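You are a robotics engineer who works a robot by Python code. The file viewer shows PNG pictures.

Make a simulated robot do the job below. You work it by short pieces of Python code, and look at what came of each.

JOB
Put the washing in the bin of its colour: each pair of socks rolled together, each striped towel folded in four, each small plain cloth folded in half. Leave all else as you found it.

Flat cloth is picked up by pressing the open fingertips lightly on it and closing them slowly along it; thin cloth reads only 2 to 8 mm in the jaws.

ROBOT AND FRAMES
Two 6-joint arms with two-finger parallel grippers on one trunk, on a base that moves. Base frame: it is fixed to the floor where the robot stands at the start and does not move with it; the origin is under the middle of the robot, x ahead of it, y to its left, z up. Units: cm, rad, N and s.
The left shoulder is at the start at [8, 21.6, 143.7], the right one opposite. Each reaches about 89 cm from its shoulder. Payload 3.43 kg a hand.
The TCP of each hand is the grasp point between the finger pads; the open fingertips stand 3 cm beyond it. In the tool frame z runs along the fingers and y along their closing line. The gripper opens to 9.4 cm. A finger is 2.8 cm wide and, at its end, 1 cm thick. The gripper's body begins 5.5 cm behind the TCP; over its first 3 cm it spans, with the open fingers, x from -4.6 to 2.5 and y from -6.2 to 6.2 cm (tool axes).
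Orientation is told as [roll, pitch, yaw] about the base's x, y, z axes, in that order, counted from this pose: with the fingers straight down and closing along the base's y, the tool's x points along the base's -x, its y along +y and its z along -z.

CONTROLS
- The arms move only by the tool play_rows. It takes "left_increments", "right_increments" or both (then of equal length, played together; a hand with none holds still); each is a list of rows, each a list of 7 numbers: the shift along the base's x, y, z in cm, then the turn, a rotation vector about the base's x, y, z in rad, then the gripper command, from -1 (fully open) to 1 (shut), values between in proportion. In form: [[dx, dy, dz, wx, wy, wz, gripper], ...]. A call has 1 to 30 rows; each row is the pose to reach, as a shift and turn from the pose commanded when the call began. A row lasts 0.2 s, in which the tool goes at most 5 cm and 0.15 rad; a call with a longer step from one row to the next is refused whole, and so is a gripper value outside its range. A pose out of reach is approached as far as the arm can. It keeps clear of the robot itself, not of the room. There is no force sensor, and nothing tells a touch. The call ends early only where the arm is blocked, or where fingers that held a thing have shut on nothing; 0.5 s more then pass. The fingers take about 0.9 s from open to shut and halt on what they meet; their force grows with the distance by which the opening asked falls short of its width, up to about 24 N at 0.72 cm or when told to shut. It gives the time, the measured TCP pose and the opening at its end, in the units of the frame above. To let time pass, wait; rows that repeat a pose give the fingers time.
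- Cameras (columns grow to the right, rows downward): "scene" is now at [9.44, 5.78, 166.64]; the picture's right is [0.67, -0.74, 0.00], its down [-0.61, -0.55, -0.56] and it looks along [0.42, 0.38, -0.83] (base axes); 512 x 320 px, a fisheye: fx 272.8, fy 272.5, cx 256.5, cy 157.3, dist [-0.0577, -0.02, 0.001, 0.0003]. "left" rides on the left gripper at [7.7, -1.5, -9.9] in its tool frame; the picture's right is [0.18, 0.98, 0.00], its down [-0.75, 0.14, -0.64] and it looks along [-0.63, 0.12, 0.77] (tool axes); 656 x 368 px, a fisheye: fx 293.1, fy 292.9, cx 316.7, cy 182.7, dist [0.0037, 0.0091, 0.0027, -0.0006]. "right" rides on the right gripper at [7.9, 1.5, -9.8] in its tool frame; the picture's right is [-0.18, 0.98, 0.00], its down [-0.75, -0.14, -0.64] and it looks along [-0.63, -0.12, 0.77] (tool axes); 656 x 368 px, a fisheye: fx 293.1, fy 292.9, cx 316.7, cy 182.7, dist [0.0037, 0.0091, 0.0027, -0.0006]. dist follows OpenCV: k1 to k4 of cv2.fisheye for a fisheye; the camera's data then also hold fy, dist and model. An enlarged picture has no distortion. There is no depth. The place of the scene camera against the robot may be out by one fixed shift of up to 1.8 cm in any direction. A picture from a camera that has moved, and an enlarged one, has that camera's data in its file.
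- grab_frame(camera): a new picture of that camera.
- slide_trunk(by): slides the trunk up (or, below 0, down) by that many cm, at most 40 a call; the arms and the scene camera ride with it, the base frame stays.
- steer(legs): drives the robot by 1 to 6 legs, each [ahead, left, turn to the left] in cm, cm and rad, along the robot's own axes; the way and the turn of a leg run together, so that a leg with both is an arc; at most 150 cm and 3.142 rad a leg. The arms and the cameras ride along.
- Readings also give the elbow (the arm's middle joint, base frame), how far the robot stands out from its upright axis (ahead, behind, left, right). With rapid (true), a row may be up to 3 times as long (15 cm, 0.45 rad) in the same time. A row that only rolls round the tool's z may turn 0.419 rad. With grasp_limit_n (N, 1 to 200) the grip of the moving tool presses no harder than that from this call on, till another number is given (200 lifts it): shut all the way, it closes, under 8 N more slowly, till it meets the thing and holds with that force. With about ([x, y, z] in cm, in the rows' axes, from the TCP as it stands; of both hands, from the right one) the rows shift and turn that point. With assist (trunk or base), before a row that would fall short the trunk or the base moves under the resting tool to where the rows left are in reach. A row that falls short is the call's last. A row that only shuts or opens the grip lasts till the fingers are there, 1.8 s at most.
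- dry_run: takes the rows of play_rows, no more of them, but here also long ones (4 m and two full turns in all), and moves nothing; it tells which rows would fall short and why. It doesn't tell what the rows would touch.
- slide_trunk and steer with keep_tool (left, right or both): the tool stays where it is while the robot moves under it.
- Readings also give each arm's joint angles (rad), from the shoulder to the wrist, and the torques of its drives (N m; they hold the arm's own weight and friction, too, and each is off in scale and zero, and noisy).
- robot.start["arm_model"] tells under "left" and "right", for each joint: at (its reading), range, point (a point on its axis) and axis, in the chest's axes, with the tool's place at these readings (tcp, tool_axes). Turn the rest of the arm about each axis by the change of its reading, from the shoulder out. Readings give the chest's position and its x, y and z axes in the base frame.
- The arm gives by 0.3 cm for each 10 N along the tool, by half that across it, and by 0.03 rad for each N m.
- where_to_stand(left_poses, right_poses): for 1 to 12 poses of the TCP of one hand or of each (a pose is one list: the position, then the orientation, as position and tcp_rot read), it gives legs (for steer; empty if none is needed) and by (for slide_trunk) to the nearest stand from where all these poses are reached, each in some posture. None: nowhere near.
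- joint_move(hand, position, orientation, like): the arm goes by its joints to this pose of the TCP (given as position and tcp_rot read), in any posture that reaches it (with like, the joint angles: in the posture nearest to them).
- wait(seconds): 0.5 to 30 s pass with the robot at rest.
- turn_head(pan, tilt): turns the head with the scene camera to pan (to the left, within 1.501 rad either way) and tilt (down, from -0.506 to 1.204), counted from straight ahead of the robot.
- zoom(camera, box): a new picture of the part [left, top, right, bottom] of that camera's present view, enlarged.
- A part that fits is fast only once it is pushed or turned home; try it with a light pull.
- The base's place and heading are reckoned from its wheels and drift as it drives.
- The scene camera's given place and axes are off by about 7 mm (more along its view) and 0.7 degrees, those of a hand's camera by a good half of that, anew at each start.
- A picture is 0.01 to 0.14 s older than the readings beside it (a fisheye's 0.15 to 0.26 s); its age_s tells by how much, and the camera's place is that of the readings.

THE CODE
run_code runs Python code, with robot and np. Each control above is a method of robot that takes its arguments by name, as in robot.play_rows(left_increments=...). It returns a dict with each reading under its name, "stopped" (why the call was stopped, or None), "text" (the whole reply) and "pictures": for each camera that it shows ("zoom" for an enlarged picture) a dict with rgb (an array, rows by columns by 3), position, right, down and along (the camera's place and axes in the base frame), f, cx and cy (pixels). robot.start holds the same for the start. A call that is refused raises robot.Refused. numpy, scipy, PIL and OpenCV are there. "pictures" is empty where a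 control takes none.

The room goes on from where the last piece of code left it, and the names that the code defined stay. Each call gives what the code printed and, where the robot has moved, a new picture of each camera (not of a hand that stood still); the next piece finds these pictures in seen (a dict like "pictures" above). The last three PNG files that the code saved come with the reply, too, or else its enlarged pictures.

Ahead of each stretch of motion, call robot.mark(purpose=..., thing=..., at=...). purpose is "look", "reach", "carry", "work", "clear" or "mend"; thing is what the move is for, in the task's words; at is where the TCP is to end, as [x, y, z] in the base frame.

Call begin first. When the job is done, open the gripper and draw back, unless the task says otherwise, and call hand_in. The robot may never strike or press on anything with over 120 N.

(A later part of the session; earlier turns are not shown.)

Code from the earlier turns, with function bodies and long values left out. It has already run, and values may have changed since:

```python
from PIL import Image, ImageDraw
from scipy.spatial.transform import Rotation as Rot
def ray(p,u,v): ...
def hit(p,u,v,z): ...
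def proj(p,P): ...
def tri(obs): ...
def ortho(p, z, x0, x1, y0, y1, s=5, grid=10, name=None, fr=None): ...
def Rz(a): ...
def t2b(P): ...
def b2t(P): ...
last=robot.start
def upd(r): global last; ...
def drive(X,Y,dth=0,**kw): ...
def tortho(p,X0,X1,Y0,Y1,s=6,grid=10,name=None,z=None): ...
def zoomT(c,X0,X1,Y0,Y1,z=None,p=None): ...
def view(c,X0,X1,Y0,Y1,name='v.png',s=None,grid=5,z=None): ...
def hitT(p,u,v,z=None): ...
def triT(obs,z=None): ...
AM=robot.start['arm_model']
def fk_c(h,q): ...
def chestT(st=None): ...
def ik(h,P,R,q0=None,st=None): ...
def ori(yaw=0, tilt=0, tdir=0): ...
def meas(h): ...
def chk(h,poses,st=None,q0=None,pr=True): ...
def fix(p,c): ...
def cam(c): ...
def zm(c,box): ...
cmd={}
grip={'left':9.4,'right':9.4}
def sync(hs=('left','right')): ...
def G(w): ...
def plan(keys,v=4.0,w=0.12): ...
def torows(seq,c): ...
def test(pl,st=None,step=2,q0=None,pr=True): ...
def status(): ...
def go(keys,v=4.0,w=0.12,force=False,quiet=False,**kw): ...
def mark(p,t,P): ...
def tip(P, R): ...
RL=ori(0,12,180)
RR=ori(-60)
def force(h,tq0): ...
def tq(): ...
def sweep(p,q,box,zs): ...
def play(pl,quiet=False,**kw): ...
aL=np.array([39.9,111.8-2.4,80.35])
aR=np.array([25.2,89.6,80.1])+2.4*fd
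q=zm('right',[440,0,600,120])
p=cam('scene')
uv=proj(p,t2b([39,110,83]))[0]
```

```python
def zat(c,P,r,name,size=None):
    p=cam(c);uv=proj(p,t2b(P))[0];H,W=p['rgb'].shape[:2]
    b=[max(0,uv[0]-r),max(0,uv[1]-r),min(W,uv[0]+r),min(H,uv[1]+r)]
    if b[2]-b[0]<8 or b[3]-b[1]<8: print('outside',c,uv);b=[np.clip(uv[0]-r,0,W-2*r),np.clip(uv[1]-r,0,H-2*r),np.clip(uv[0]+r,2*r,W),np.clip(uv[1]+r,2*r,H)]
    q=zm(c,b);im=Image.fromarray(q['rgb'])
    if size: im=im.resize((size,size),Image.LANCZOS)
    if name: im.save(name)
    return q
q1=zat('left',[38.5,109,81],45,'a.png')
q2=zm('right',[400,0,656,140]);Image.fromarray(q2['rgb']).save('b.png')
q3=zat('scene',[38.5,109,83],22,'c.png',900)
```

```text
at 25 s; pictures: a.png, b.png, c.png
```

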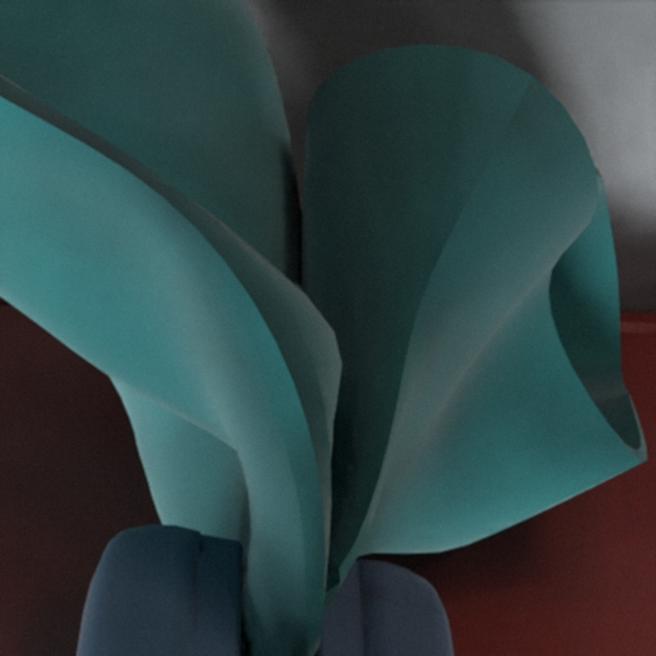

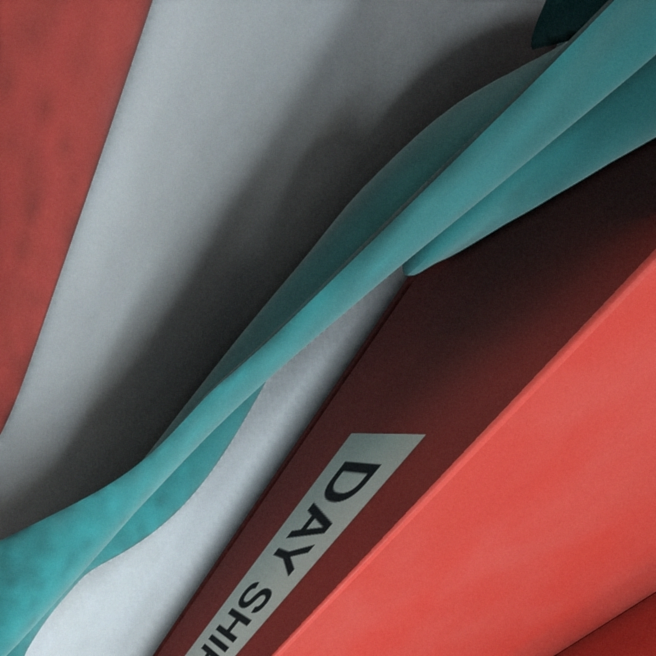

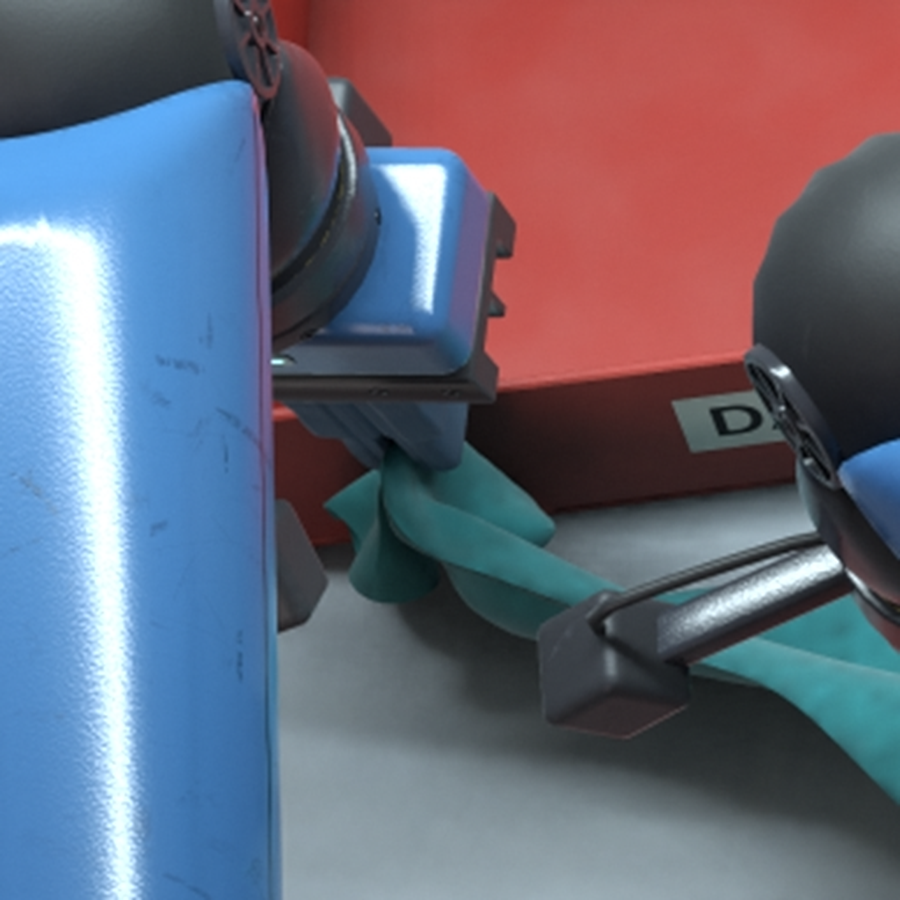

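```python
mark('mend','red bin',[35,108.5,87])
RL2=ori(8,12,180)
go([{'left':(None,None,5.0),'n':2},{'left':(tip([34.8,108.5,87.0],RL2),RL2,7.5),'n':2},{'left':(tip([34.8,108.5,84.0],RL2),),'n':2}])
qa=view('scene',20,82,70,128,'a.png',grid=5)
qb=view('left',24,46,94,122,'b.png',grid=2)
```

```text
left at [ 34.12 108.5   87.04] err [-0.06  0.    0.11] rot err 0.008 w 7.48 tq [0.37, 12.04, 7.58, 0.09, 0.15, -0.07]
right at [25.65 90.08 90.1 ] err [-0.13 -0.02  0.  ] rot err 0.004 w 0.43 tq [0.1, 16.69, 8.68, -0.1, 0.0, -0.09]
chest [-21.16  78.86 143.71] clock 26.8
at 27 s; pictures: scene, left, a.png, b.png
```

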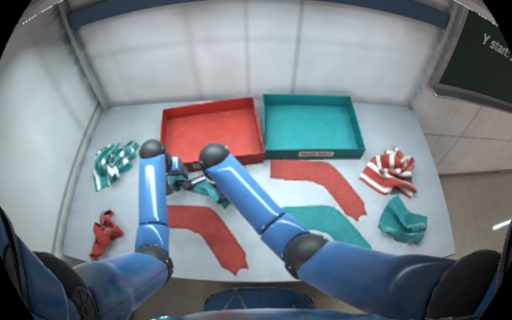

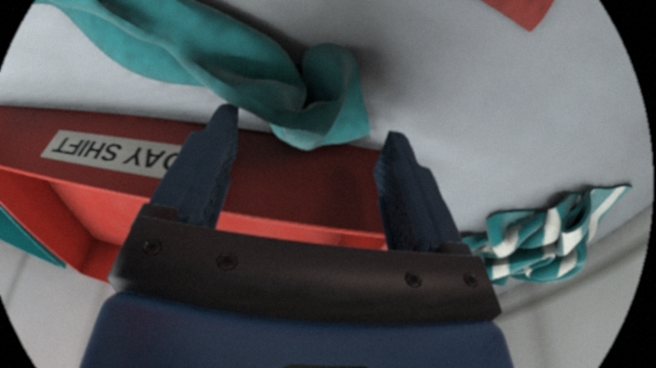

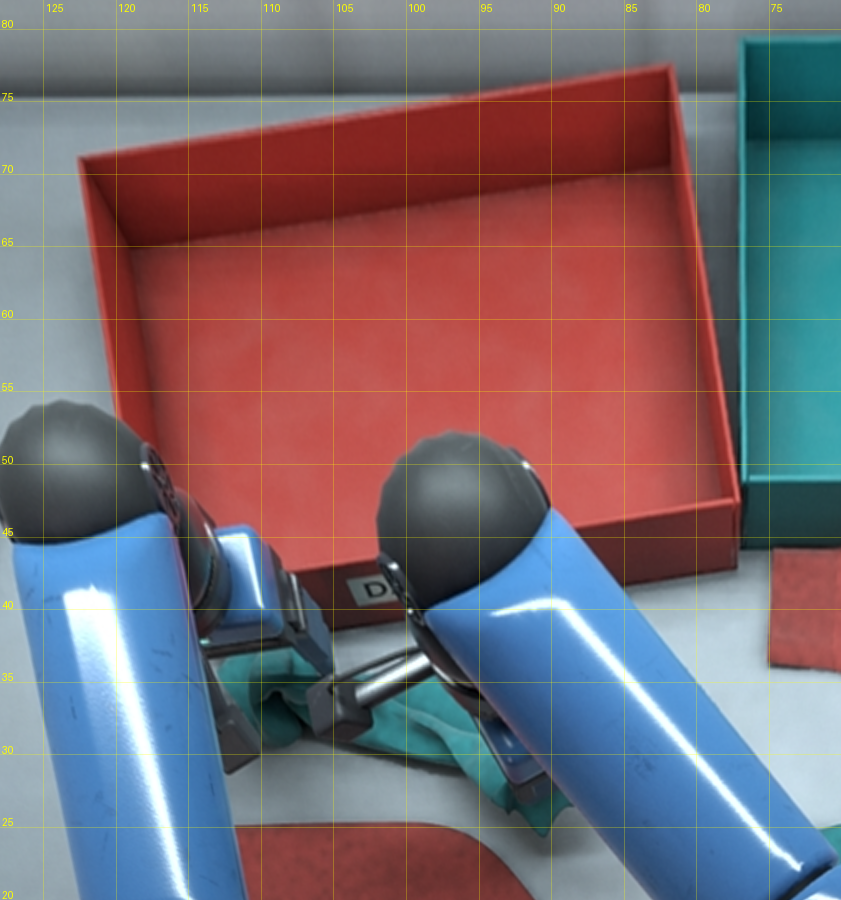

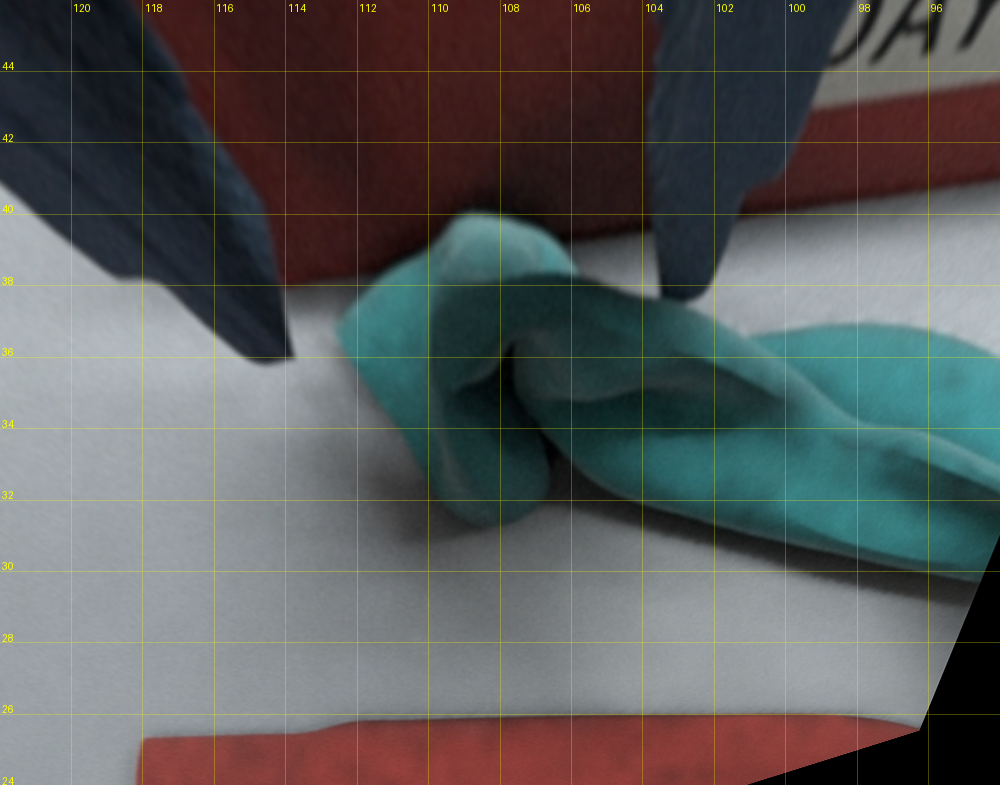

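```python
mark('mend','red bin',[42.5,110,87])
RL3=ori(0,12,180)
go([{'left':(tip([37.3,108.8,84.0],RL2),),'right':(tip([22,92,85.5],RR),),'n':3},
    {'left':(tip([43.0,110.0,84.0],RL3),RL3),'right':(tip([20.5,92,85.5],RR),),'n':7}])
qa=view('scene',20,82,70,128,'a.png',grid=5)
qb=view('left',28,50,94,122,'b.png',grid=2)
```

```text
left at [ 42.31 109.97  87.03] err [-0.06 -0.03  0.1 ] rot err 0.003 w 7.48 tq [0.73, 18.17, 7.68, 0.2, 0.74, -0.18]
right at [20.42 92.04 88.46] err [-0.08  0.04 -0.04] rot err 0.006 w 0.43 tq [-0.09, 14.94, 8.49, -0.01, -0.49, -0.1]
chest [-21.17  78.85 143.71] clock 29.5
at 30 s; pictures: scene, right, left, a.png, b.png
```

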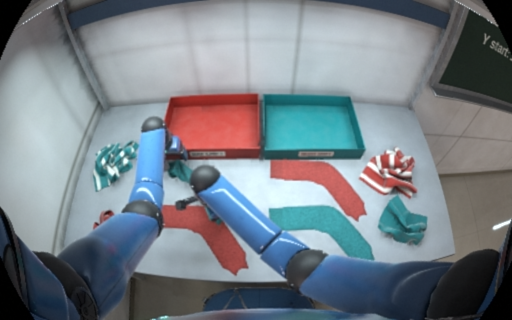

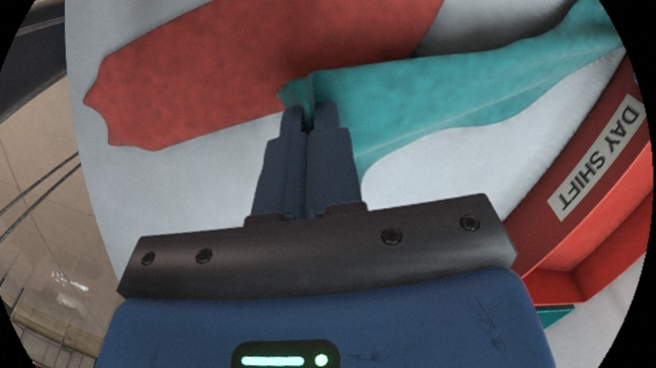

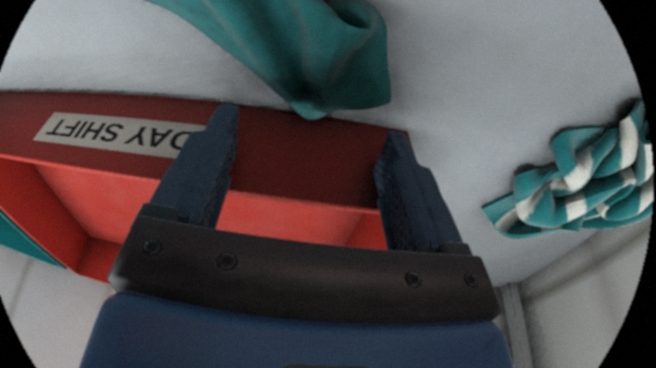

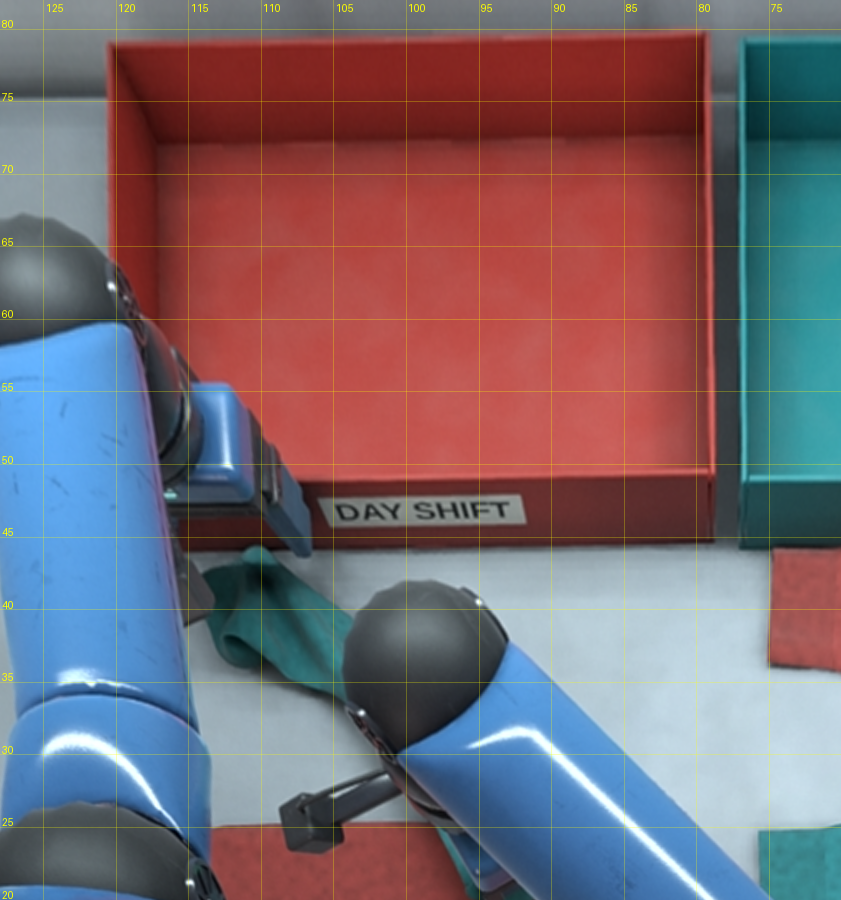

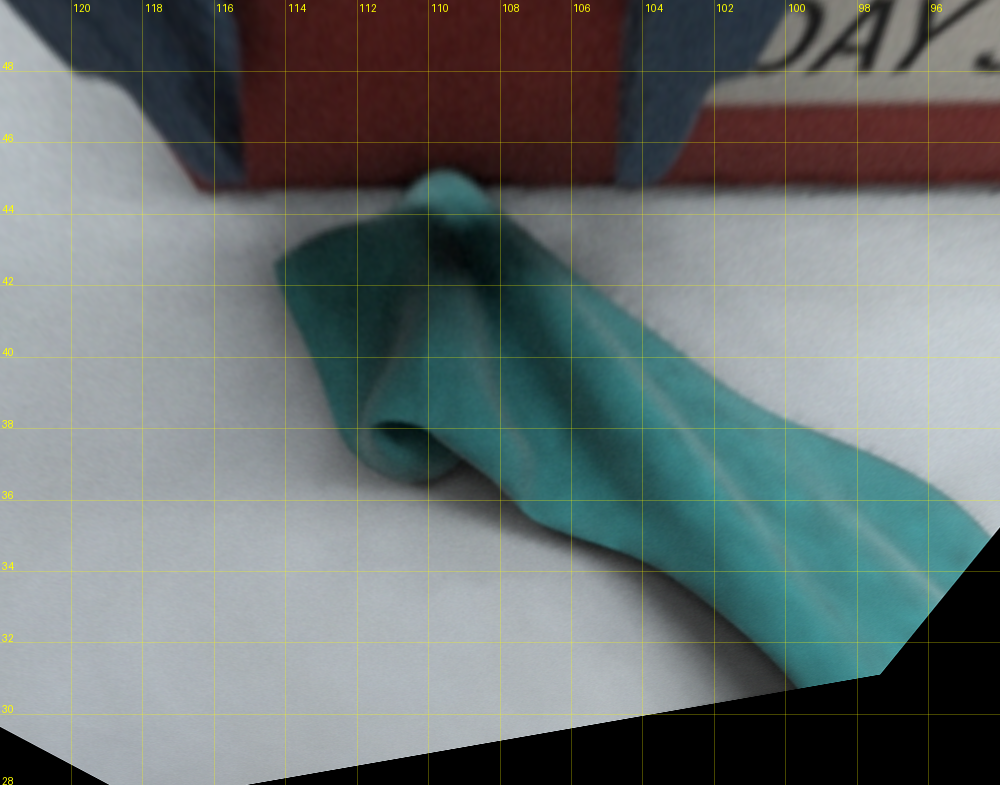

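```python
mark('mend','teal sock',[17.5,91.5,88])
t0=tq()
go([{'right':(tip([18.0,91.5,85.0],RR),),'n':4}])
print([force(h,t0[h]) for h in cmd])
qa=view('scene',20,82,70,128,'a.png',grid=5)
qb=zat('left',[44,109.5,81],50,'b.png')
```

```text
left at [ 42.28 109.98  87.03] err [-0.1  -0.02  0.1 ] rot err 0.004 w 7.48 tq [0.05, 18.3, 7.77, 0.18, 0.82, -0.17]
right at [17.9  91.56 87.99] err [-0.1   0.06 -0.01] rot err 0.007 w 0.43 tq [-0.42, 13.1, 7.95, 0.21, -0.95, -0.1]
chest [-21.19  78.86 143.71] clock 30.7
[array([-0.57,  0.98,  0.12]), array([2.54, 1.64, 0.2 ])]
at 31 s; pictures: scene, right, a.png, b.png
```

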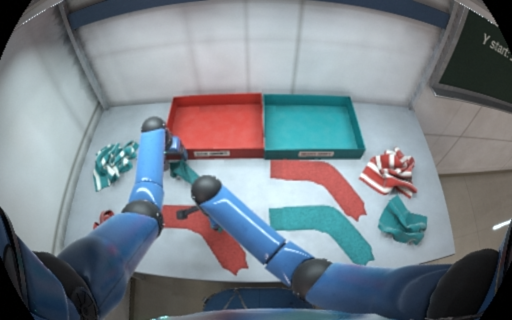

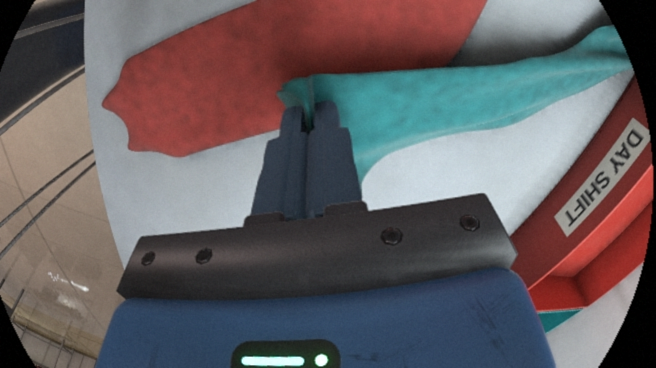

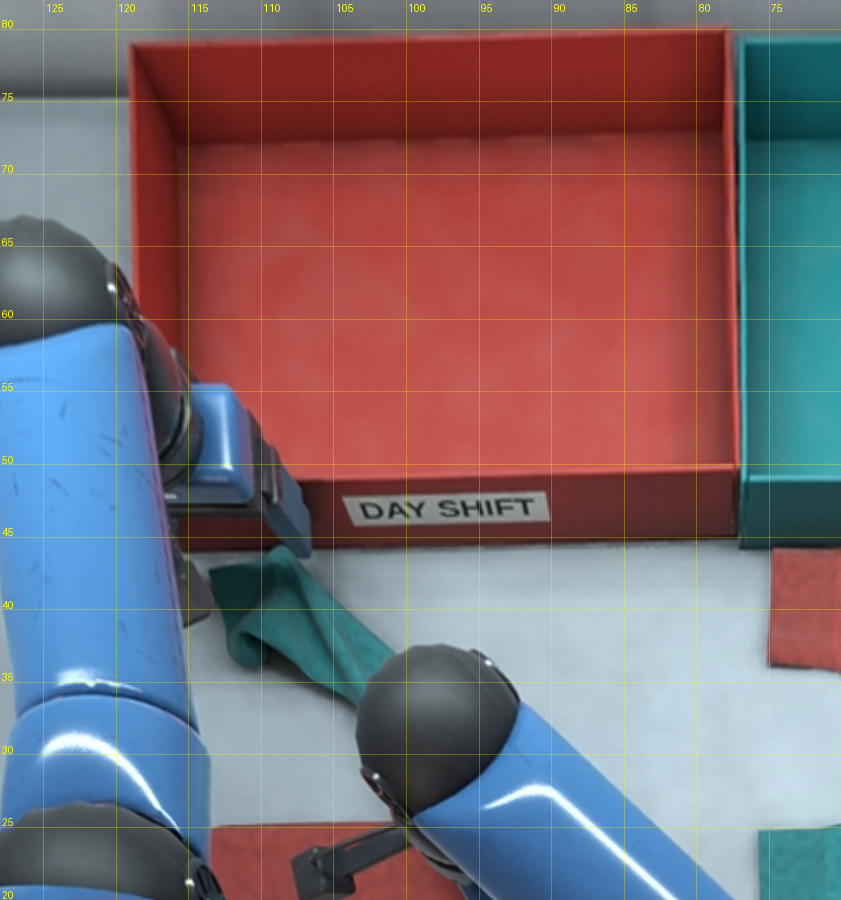

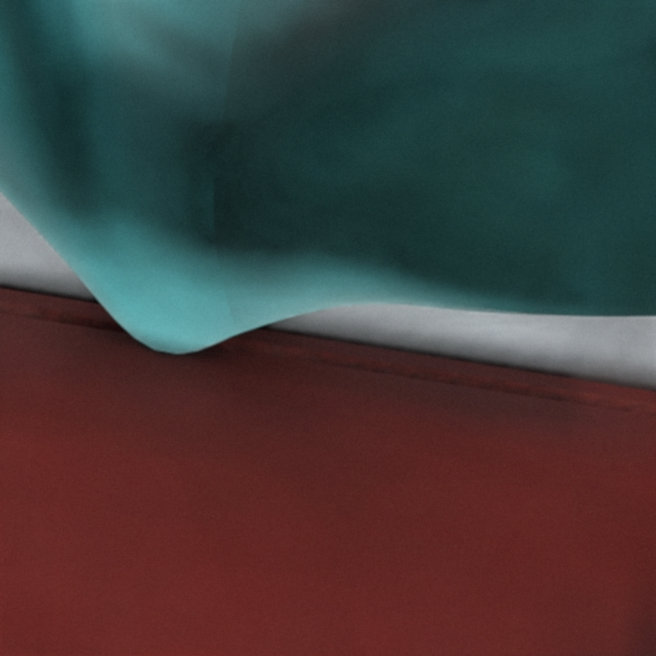

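```python
q0=zat('left',[44,108,81],28,None)
upd(robot.wait(seconds=3));status()
q1=zat('left',[44,108,81],28,'a.png')
q2=zat('right',[44,108,81],28,'b.png')
q3=zat('scene',[44,108,81],12,'c.png',700)
print(np.abs(q0['rgb'].astype(int)-q1['rgb']).mean())
for q in(q1,q2,q3): print(b2t(q['position']),q['f'],proj(q,t2b([44.5,108,80])),proj(q,t2b([44.5,108,81])))
```

```text
left at [ 42.28 109.99  87.01] err [-0.1  -0.01  0.08] rot err 0.004 w 7.48 tq [0.12, 18.29, 8.09, 0.17, 0.84, -0.16]
right at [17.9  91.56 87.98] err [-0.1   0.06 -0.02] rot err 0.008 w 0.43 tq [-0.26, 12.91, 8.36, 0.15, -0.86, -0.09]
chest [-21.17  78.87 143.71] clock 34.0
4.810991101526869
[ 32.7  108.41  95.24] 2447.2 [[349.35 311.65]] [[335.06 396.34]]
[15.25 99.11 97.82] 389.6 [[629.57 557.22]] [[674.52 559.74]]
[-10.    79.89 166.38] 1910.0 [[263.03 263.01]] [[258.68 252.94]]
at 34 s; pictures: scene, a.png, b.png, c.png
```

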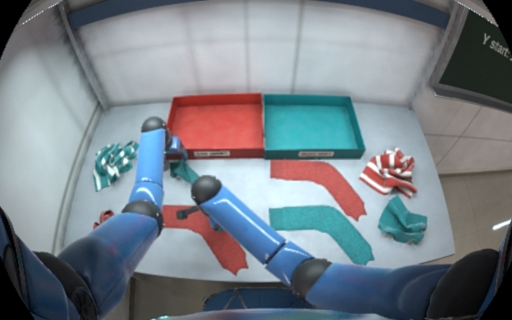

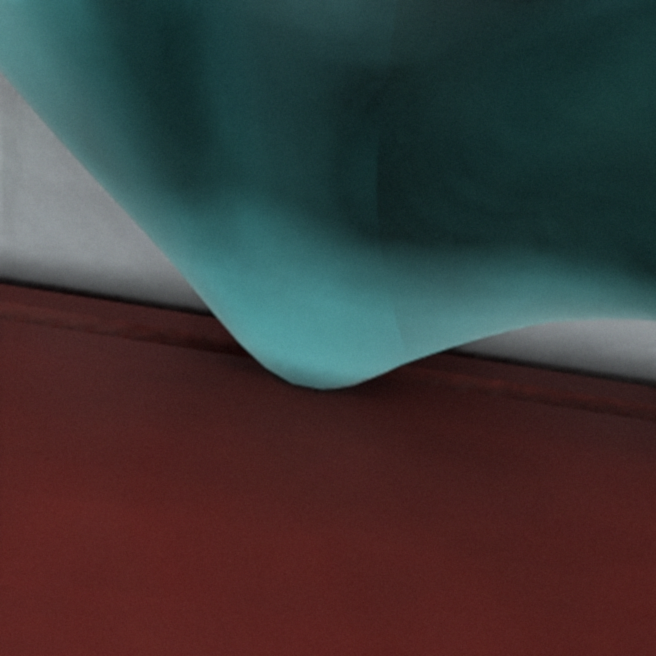

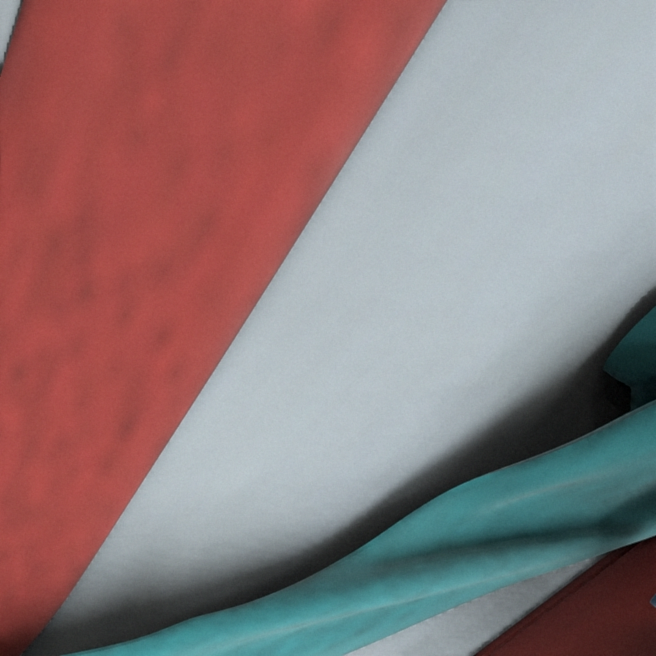

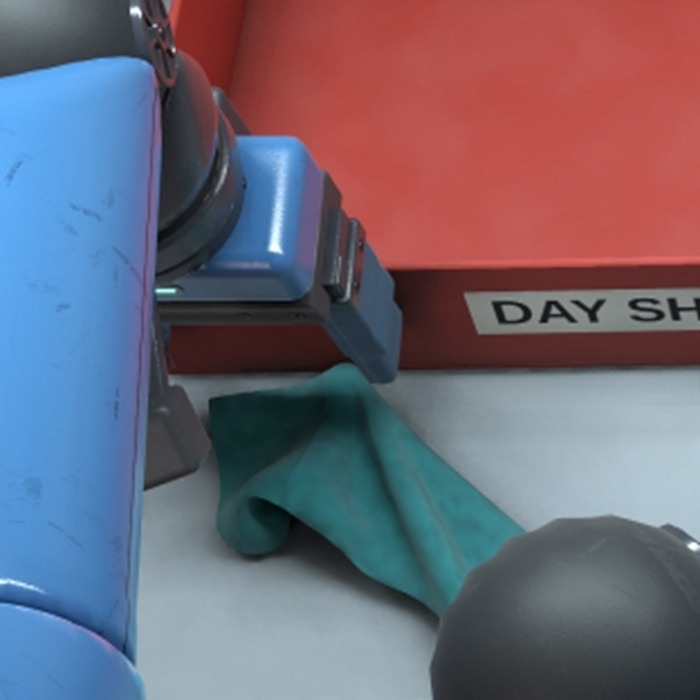

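```python
RW=ori(-90)
chk('left',[(tip([44.5,112,83.5],RW),RW),(tip([44.5,112,89],RW),RW)])
mark('mend','red bin',[44.5,112,86.5])
pl=plan([{'left':(tip([41.5,110.5,86.5],RL3),ori(-10,12,180),6),'right':(tip([21.5,93,85.5],RR),),'n':3},
    {'left':(tip([42,111,89.5],RL3),ori(-35,8,180),5)},
    {'left':(tip([44.5,112,89.5],RW),RW,4.5)}],w=0.14)
test(pl)
```

```text
left [ 44.5 112.   86.5] err 0.85 [ 0.2   0.91  0.22 -0.   -1.11 -1.77]
left [ 44.5 112.   92. ] err 0.00 [ 0.2   0.77  0.67 -0.   -1.44 -1.77]
left 14 rows; short: [] 
   min [ 0.19  0.45  0.7  -0.   -1.53 -1.77] max [ 0.21  0.76  1.16  0.04 -1.31 -0.25]
right 14 rows; short: [] 
   min [-0.82  0.35  1.18  0.   -1.62  1.85] max [-0.8   0.41  1.26  0.   -1.59  1.86]
at 34 s; pictures: none, as the robot has not moved
```

```python
RW=ori(-90,3,180)
go([{'left':(tip([41.5,110.5,86.5],RL3),ori(-10,12,180),6),'right':(tip([21.5,93,85.5],RR),),'n':3},
    {'left':(tip([42,111,89.5],RL3),ori(-35,8,180),5)},
    {'left':(tip([44.5,112,89.0],RW),RW,4.5)}],w=0.14)
q1=zat('left',[44.5,108,81],70,'a.png')
q3=zat('scene',[44,108,81],16,'c.png',700)
```

```text
left at [ 44.32 111.97  92.09] err [-0.02 -0.03  0.09] rot err 0.007 w 4.64 tq [0.55, 19.48, 7.21, 0.11, 0.06, -0.06]
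right at [21.39 92.98 88.51] err [-0.11 -0.02  0.01] rot err 0.005 w 0.43 tq [0.04, 16.16, 8.85, -0.04, -0.12, -0.07]
chest [-21.14  78.84 143.71] clock 37.1
at 37 s; pictures: scene, right, left, a.png, c.png
```

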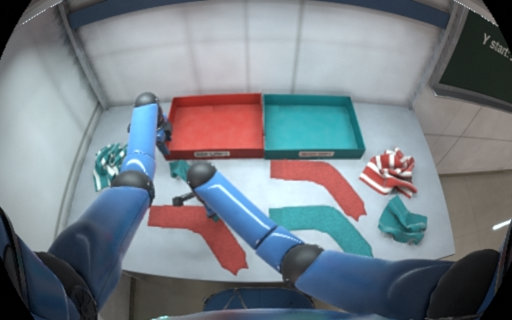

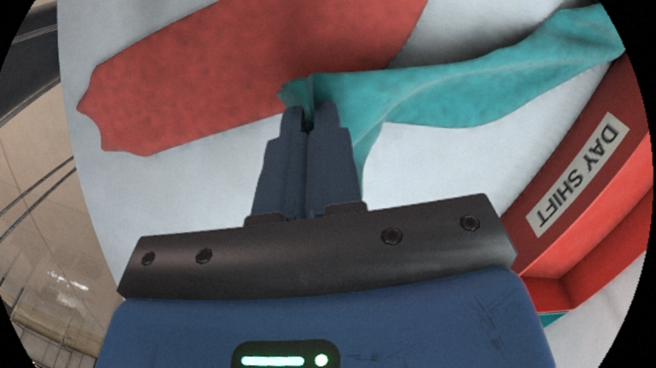

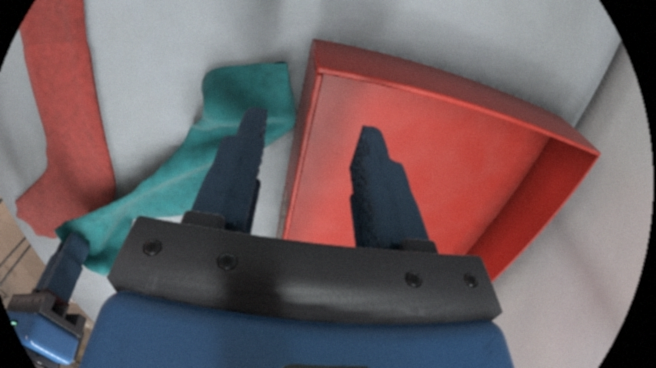

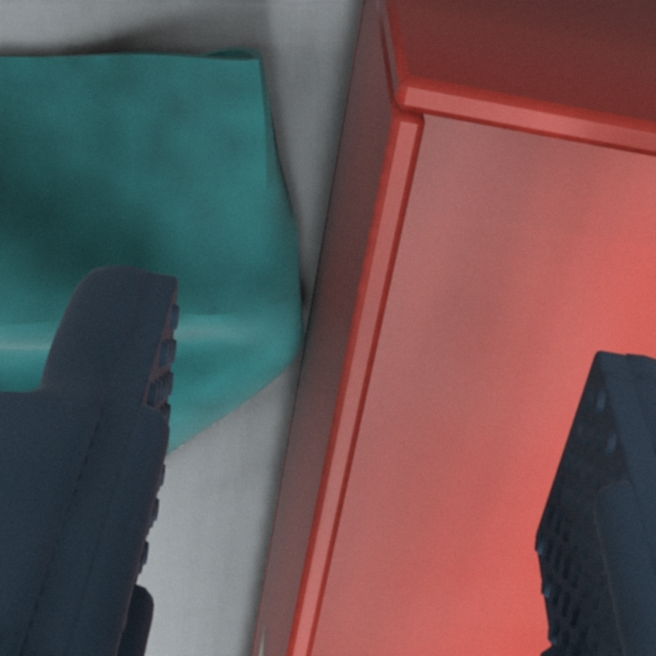

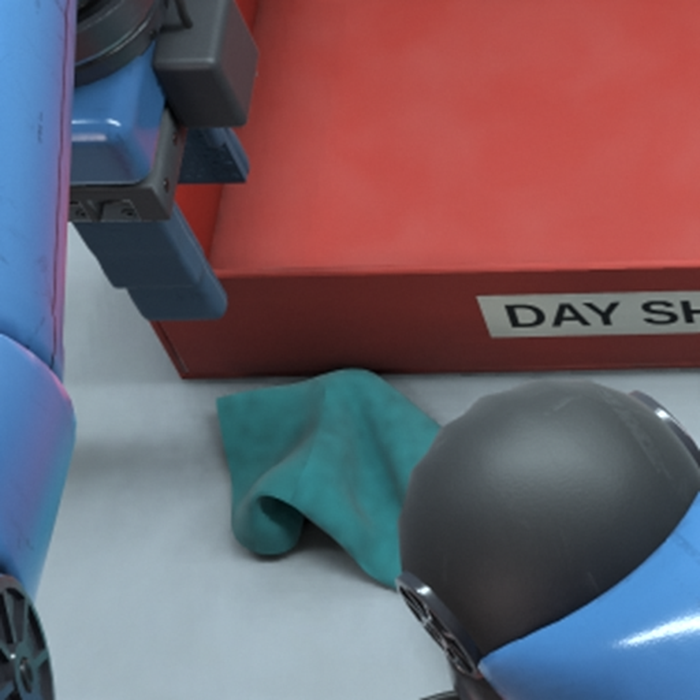

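```python
go([{'left':(tip([44.5,112,84.0],RW),),'n':3},{'left':(None,None,0),'n':4},{'n':1}])
t0=tq()
mark('mend','teal sock',[17,93,89])
go([{'left':(tip([44.4,115,84.0],RW),),'right':(tip([19,94,85.5],RR),),'n':4},{'right':(tip([16.5,93,86],RR),),'n':3}])
print([force(h,t0[h]) for h in cmd])
q1=zat('left',[44.5,111,81],70,'a.png')
qa=view('scene',20,82,70,128,'b.png',grid=5)
```

```text
left at [ 44.3  112.03  87.1 ] err [-0.05  0.03  0.1 ] rot err 0.010 w 0.84 tq [-0.72, 19.02, 6.48, 0.18, 0.1, -0.5]
right at [21.34 93.01 88.52] err [-0.16  0.01  0.02] rot err 0.005 w 0.43 tq [0.07, 15.92, 8.99, -0.07, -0.14, -0.09]
chest [-21.2   78.87 143.71] clock 40.1
left at [ 43.98 114.93  87.08] err [-0.26 -0.07  0.08] rot err 0.011 w 0.84 tq [1.73, 22.22, 7.39, -0.08, 1.02, 0.1]
right at [16.49 93.04 89.04] err [-0.01  0.04  0.04] rot err 0.012 w 0.44 tq [-0.89, 12.34, 7.62, 0.42, -1.8, -0.08]
chest [-21.2   78.81 143.65] clock 41.9
[array([-1.57, -4.45, -2.31]), array([ 6.52,  4.53, -1.11])]
at 43 s; pictures: scene, right, left, a.png, b.png
```

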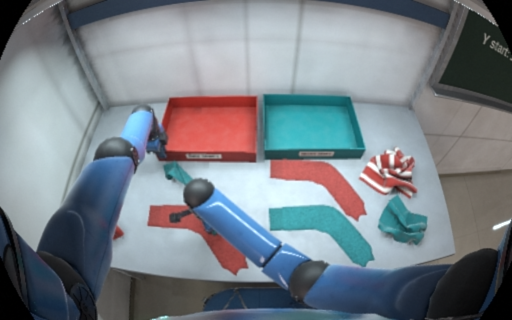

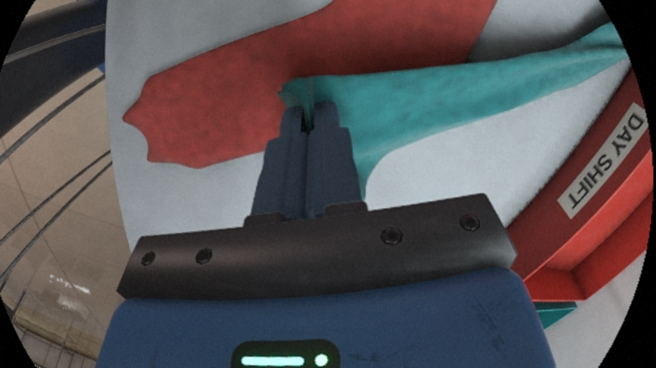

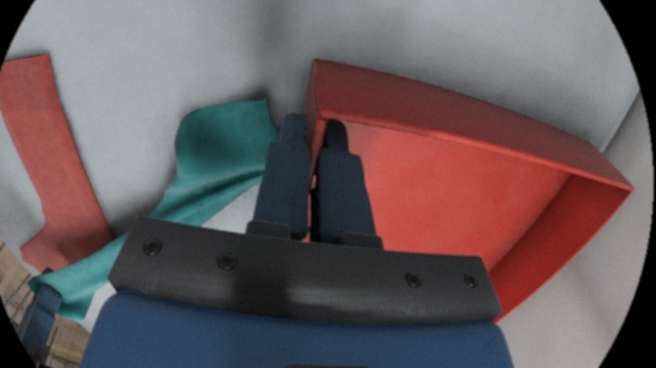

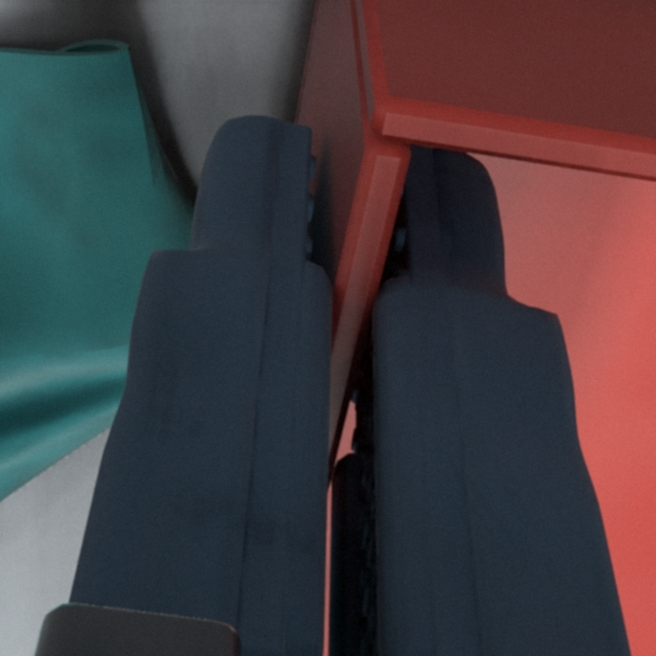

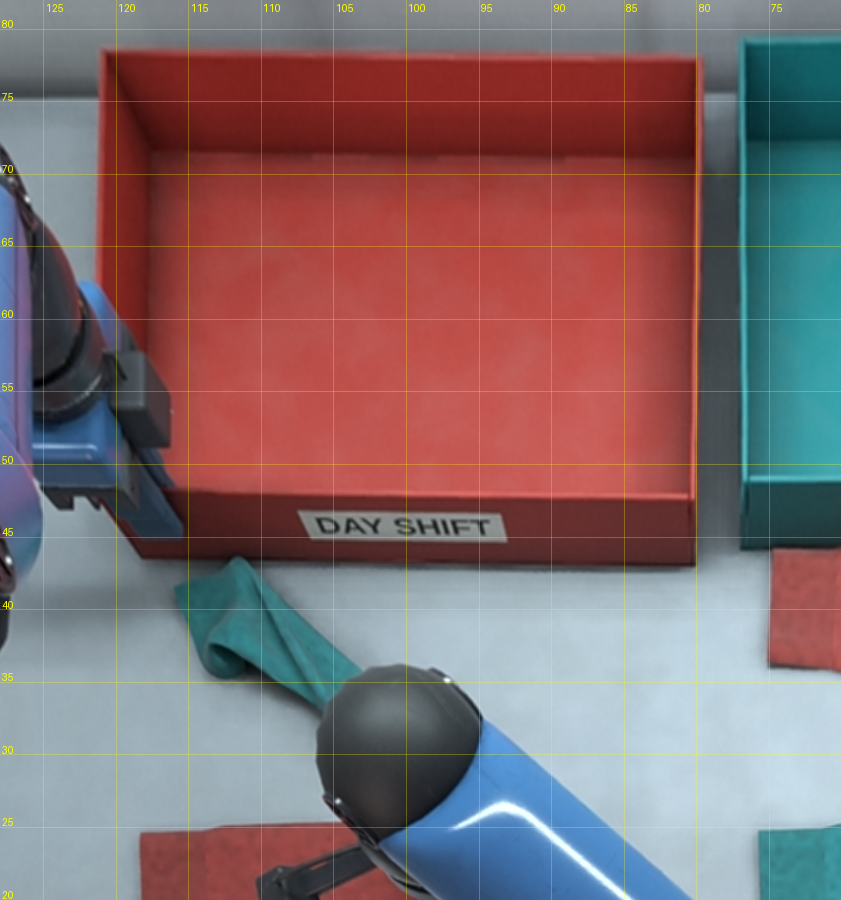

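```python
RR2=ori(-60,10,210)
for P in ([14.5,92.3,88],[12.8,91.8,90]):
    go([{'right':(tip(P,RR2),RR2),'n':3}],quiet=True)
    F=force('right',t0['right']);print(P,F,last['right_grip_width'],last['right_joint torques'])
    if np.linalg.norm(F)<4: break
q3=zat('scene',[44,111,81],16,'c.png',700)
qa=view('scene',20,82,70,128,'b.png',grid=5)
```

```text
[14.5, 92.3, 88] [15.76 13.77 -4.79] 0.45 [-1.53, 6.76, 0.14, 7.75, 1.01, -3.19, -0.12]
[12.8, 91.8, 90] [3.16 5.38 0.32] 0.43 [0.37, 11.65, 0.15, 8.99, -0.14, 0.27, -0.08]
at 46 s; pictures: scene, right, c.png, b.png
```

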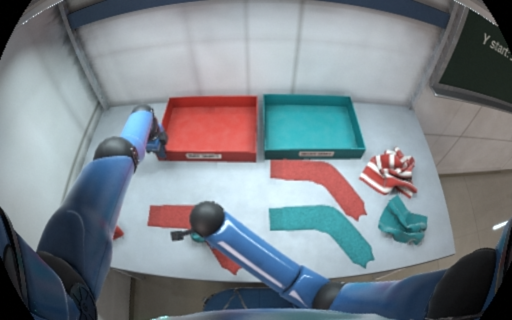

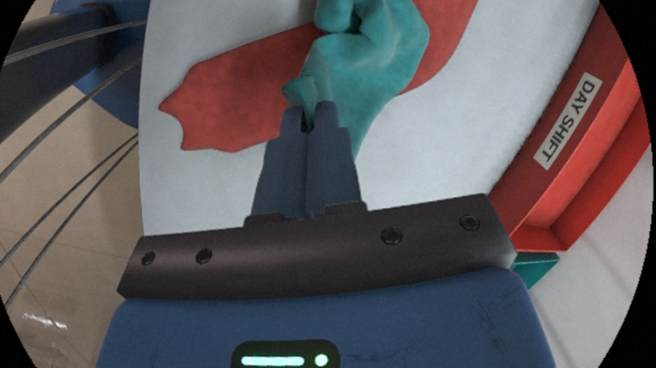

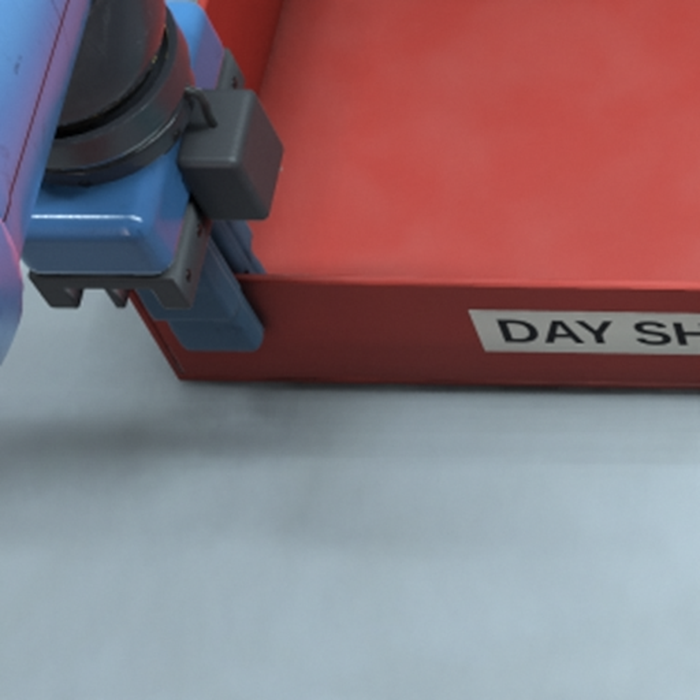

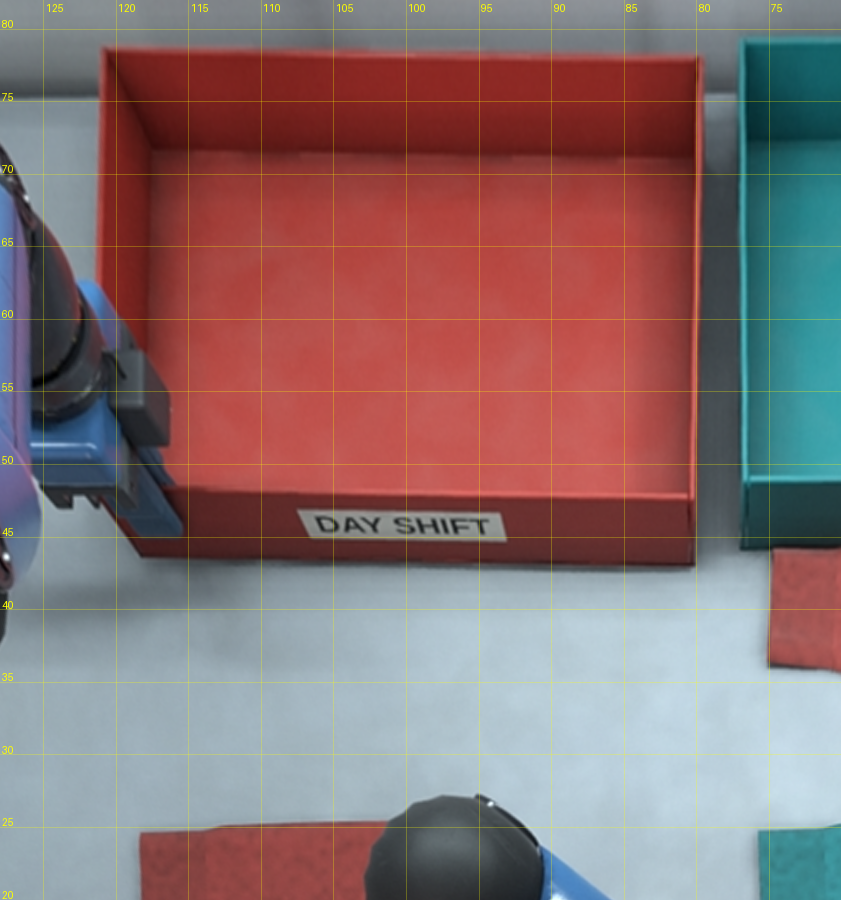

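```python
def lean(R,ang,tdir):
    a=np.radians(tdir);return Rot.from_rotvec(np.array([-np.sin(a),np.cos(a),0])*np.radians(ang)).as_matrix()@R
RH=lean(ori(-21,33,159),15,249)
mark('carry','teal sock',[20,77,117])
pl=plan([{'left':(tip([45.0,115,84],RW),),'right':(tip([13.5,92,94],RR2),ori(-55,15,200)),'n':2},
         {'left':(None,None,4),'right':(tip([15,92,102],RR2),ori(-45,22,195)),'n':3},
         {'left':(tip([44.5,114,91],RW),),'right':(tip([17,90,112],RH),ori(-32,32,185)),'n':3},
         {'left':(tip([38,105,95],RW),),'right':(tip([21,77.5,115],RH),RH),'n':6}])
test(pl)
```

```text
left 14 rows; short: [(0, 0.4), (2, 0.5), (4, 0.5)] 
   min [ 0.09  0.44  0.22  0.   -1.82 -1.83] max [ 0.25  0.92  1.44  0.01 -1.07 -1.66]
right 14 rows; short: [(6, 0.6), (8, 1.4), (10, 1.9), (12, 1.7), (13, 1.3)] 
   min [-1.05  0.12  1.78 -0.53 -2.01  0.89] max [-0.78  0.25  2.45 -0.12 -1.71  1.96]
at 46 s; pictures: none, as the robot has not moved
```

```python
def shoulder(h,st=None):
    c,C=chestT(st);return c+C@np.array(AM[h]['point'][1])
def auto(h,T,R,lim=1.92,st=None,q0=None,tdir=None):
    """fingertip point T, orientation R -> (TCP,R) leaned toward the shoulder as far as the wrist needs"""
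    d=shoulder(h,st)-np.array(T);td=np.degrees(np.arctan2(d[1],d[0])) if tdir is None else tdir
    for a in range(0,70,2):
        Ra=lean(R,a,td);P=tip(T,Ra);q,e=ik(h,P,Ra,q0,st)
        if e<0.05 and abs(q[5])<lim and q[3]>0.38: return P,Ra
    print('auto failed',h,T);return tip(T,R),R
Ph,RH2=auto('right',[21,77.5,115],RH);print(RH2[:,2])
pl=plan([{'left':(tip([45.0,115,84],RW),),'right':auto('right',[13.5,92,94],ori(-55,15,200)),'n':2},
         {'left':(None,None,4),'right':auto('right',[15,92,102],ori(-45,22,195)),'n':3},
         {'left':(tip([44.5,114,91],RW),),'right':auto('right',[17,90,112],ori(-32,32,185)),'n':3},
         {'left':(tip([38,105,95],RW),),'right':(Ph,RH2),'n':6}])
if test(pl)<0.7: play(pl)
upd(robot.wait(seconds=0.8))
zat('scene',[20,77,100],70,'a.png',900)
Image.fromarray(zm('right',[150,0,500,250])['rgb']).save('b.png')
```

```text
[ 0.68  0.06 -0.73]
left 14 rows; short: [(0, 0.4), (2, 0.5), (4, 0.5)] 
   min [ 0.09  0.44  0.22  0.   -1.82 -1.83] max [ 0.25  0.92  1.44  0.01 -1.07 -1.66]
right 14 rows; short: [] 
   min [-1.07  0.05  1.78 -0.55 -1.95  0.95] max [-0.8   0.2   2.51 -0.12 -1.71  1.96]
['left hand out of reach, approached as far as the arm can: row 1 (row 1: the arm is stretched; short by 0.4 cm and 0.0 rad)']
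left at [ 44.12 114.96  87.07] err [  6.27   9.96 -10.93] rot err 0.012 w 0.84 tq [0.65, 22.07, 7.01, 0.18, 0.23, 0.23]
right at [12.44 91.7  94.75] err [ -6.53  14.39 -22.44] rot err 0.778 w 0.43 tq [0.15, 10.94, 9.0, -0.22, 0.31, -0.07]
chest [-21.14  78.86 143.64] clock 47.1
Traceback (most recent call last):
  File "code32", line 16, in <module>
    if test(pl)<0.7: play(pl)
                     ~~~~^^^^
  File "code18", line 15, in play
    status();sync(list(pl));raise Exception('path ended early at chunk %d'%i)
                            ^^^^^^^^^^^^^^^^^^^^^^^^^^^^^^^^^^^^^^^^^^^^^^^^^
Exception: path ended early at chunk 0
at 47 s; pictures: scene, right
```

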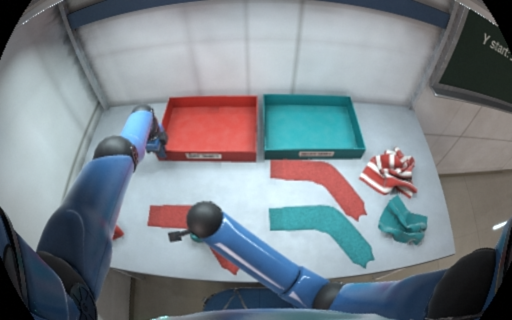

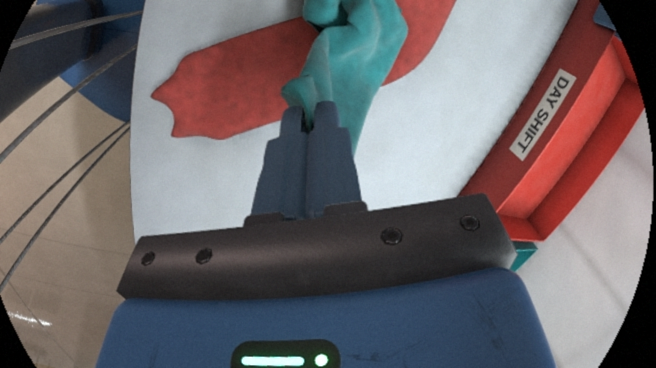

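```python
grip['left']=0.5
P0=cmd['left'][0]
pl=plan([{'left':(P0+[0,0,0.2],None,4),'right':auto('right',[14.5,92,100],ori(-48,20,195)),'n':4},
         {'left':(tip([44,114.5,91],RW),RW),'right':auto('right',[17,90,112],ori(-32,32,185)),'n':4},
         {'left':(tip([38,105,95],RW),),'right':(Ph,RH2),'n':6}])
print(test(pl,step=1))
play(pl)
upd(robot.wait(seconds=0.8))
zat('scene',[20,77,100],70,'a.png',900)
Image.fromarray(zm('right',[150,0,500,250])['rgb']).save('b.png')
```

```text
left 14 rows; short: [] 
   min [ 0.09  0.44  0.22  0.   -1.82 -1.85] max [ 0.25  0.91  1.44  0.02 -1.08 -1.66]
right 14 rows; short: [] 
   min [-1.08  0.05  1.83 -0.55 -1.94  0.95] max [-0.8   0.2   2.51 -0.15 -1.74  1.92]
0.02107478643206114
["right hand out of reach, approached as far as the arm can: row 2 (row 2: the arm would meet the robot's body; short by 1.9 cm and 0.052 rad)"]
left at [ 44.14 114.99  87.12] err [  6.3    9.99 -10.88] rot err 0.008 w 2.24 tq [0.36, 19.99, 6.27, 0.0, 0.07, 0.0]
right at [12.76 91.7  96.46] err [ -6.21  14.38 -20.73] rot err 0.722 w 0.43 tq [0.09, 11.34, 9.2, -0.26, 0.34, -0.06]
chest [-21.14  78.85 143.77] clock 48.1
Traceback (most recent call last):
  File "code33", line 8, in <module>
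    play(pl)
    ~~~~^^^^
  File "code18", line 15, in play
    status();sync(list(pl));raise Exception('path ended early at chunk %d'%i)
                            ^^^^^^^^^^^^^^^^^^^^^^^^^^^^^^^^^^^^^^^^^^^^^^^^^
Exception: path ended early at chunk 0
at 48 s; pictures: scene, right, left
```

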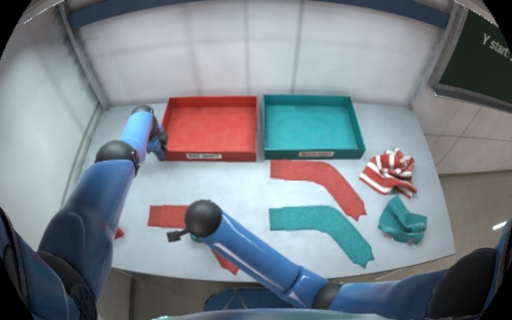

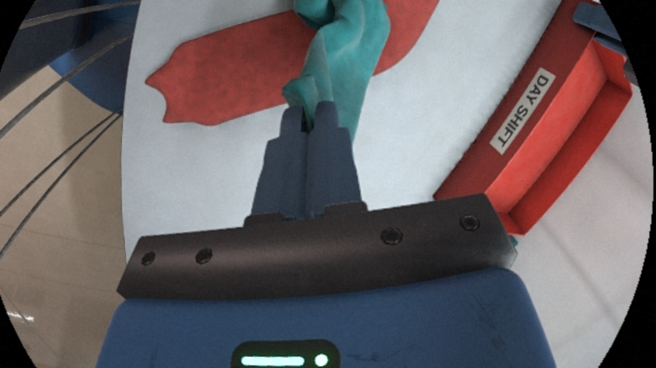

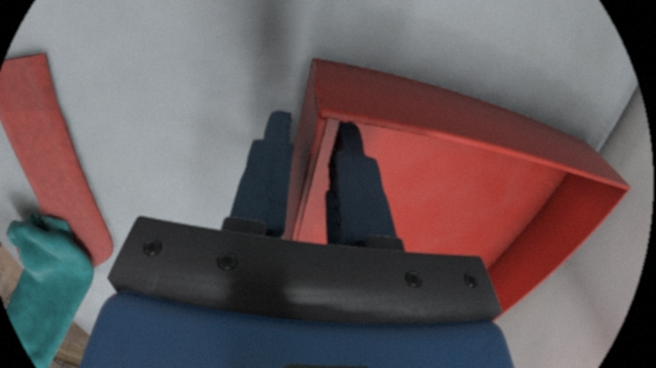

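```python
def dry(pl,pr=True):
    N=len(next(iter(pl.values())));idx=np.unique(np.round(np.linspace(0,N-1,min(N,30))).astype(int))
    a={h+'_increments':torows([s[i] for i in idx],cmd[h]) for h,s in pl.items()}
    r=robot.dry_run(**a)
    if pr: print(N,'rows:',r['text'][:900])
    return r
grip['left']=2.2
P0=cmd['left'][0]
Ph,RH2=auto('right',[22,77.5,115],RH)
pl=plan([{'left':(P0+[0,0,0.2],None,4),'right':auto('right',[18,92,100],ori(-48,12,195)),'n':3},
         {'left':(tip([44,114.5,91],RW),RW),'right':auto('right',[25,88,112],ori(-32,25,175)),'n':4},
         {'left':(tip([38,105,95],RW),),'right':(Ph,RH2),'n':6}])
print(test(pl,step=1));r=dry(pl);print({k:v for k,v in r.items() if k not in('text','pictures')})
```

```text
left 13 rows; short: [] 
   min [ 0.09  0.44  0.27  0.   -1.82 -1.84] max [ 0.26  0.89  1.43  0.02 -1.1  -1.66]
right 13 rows; short: [] 
   min [-0.96  0.07  1.84 -0.47 -1.94  0.94] max [-0.77  0.32  2.48 -0.13 -1.79  1.84]
6.269262914820844e-06
13 rows: every row is in reach
{'stopped': None, 'every row is in reach': ''}
at 48 s; pictures: scene
```

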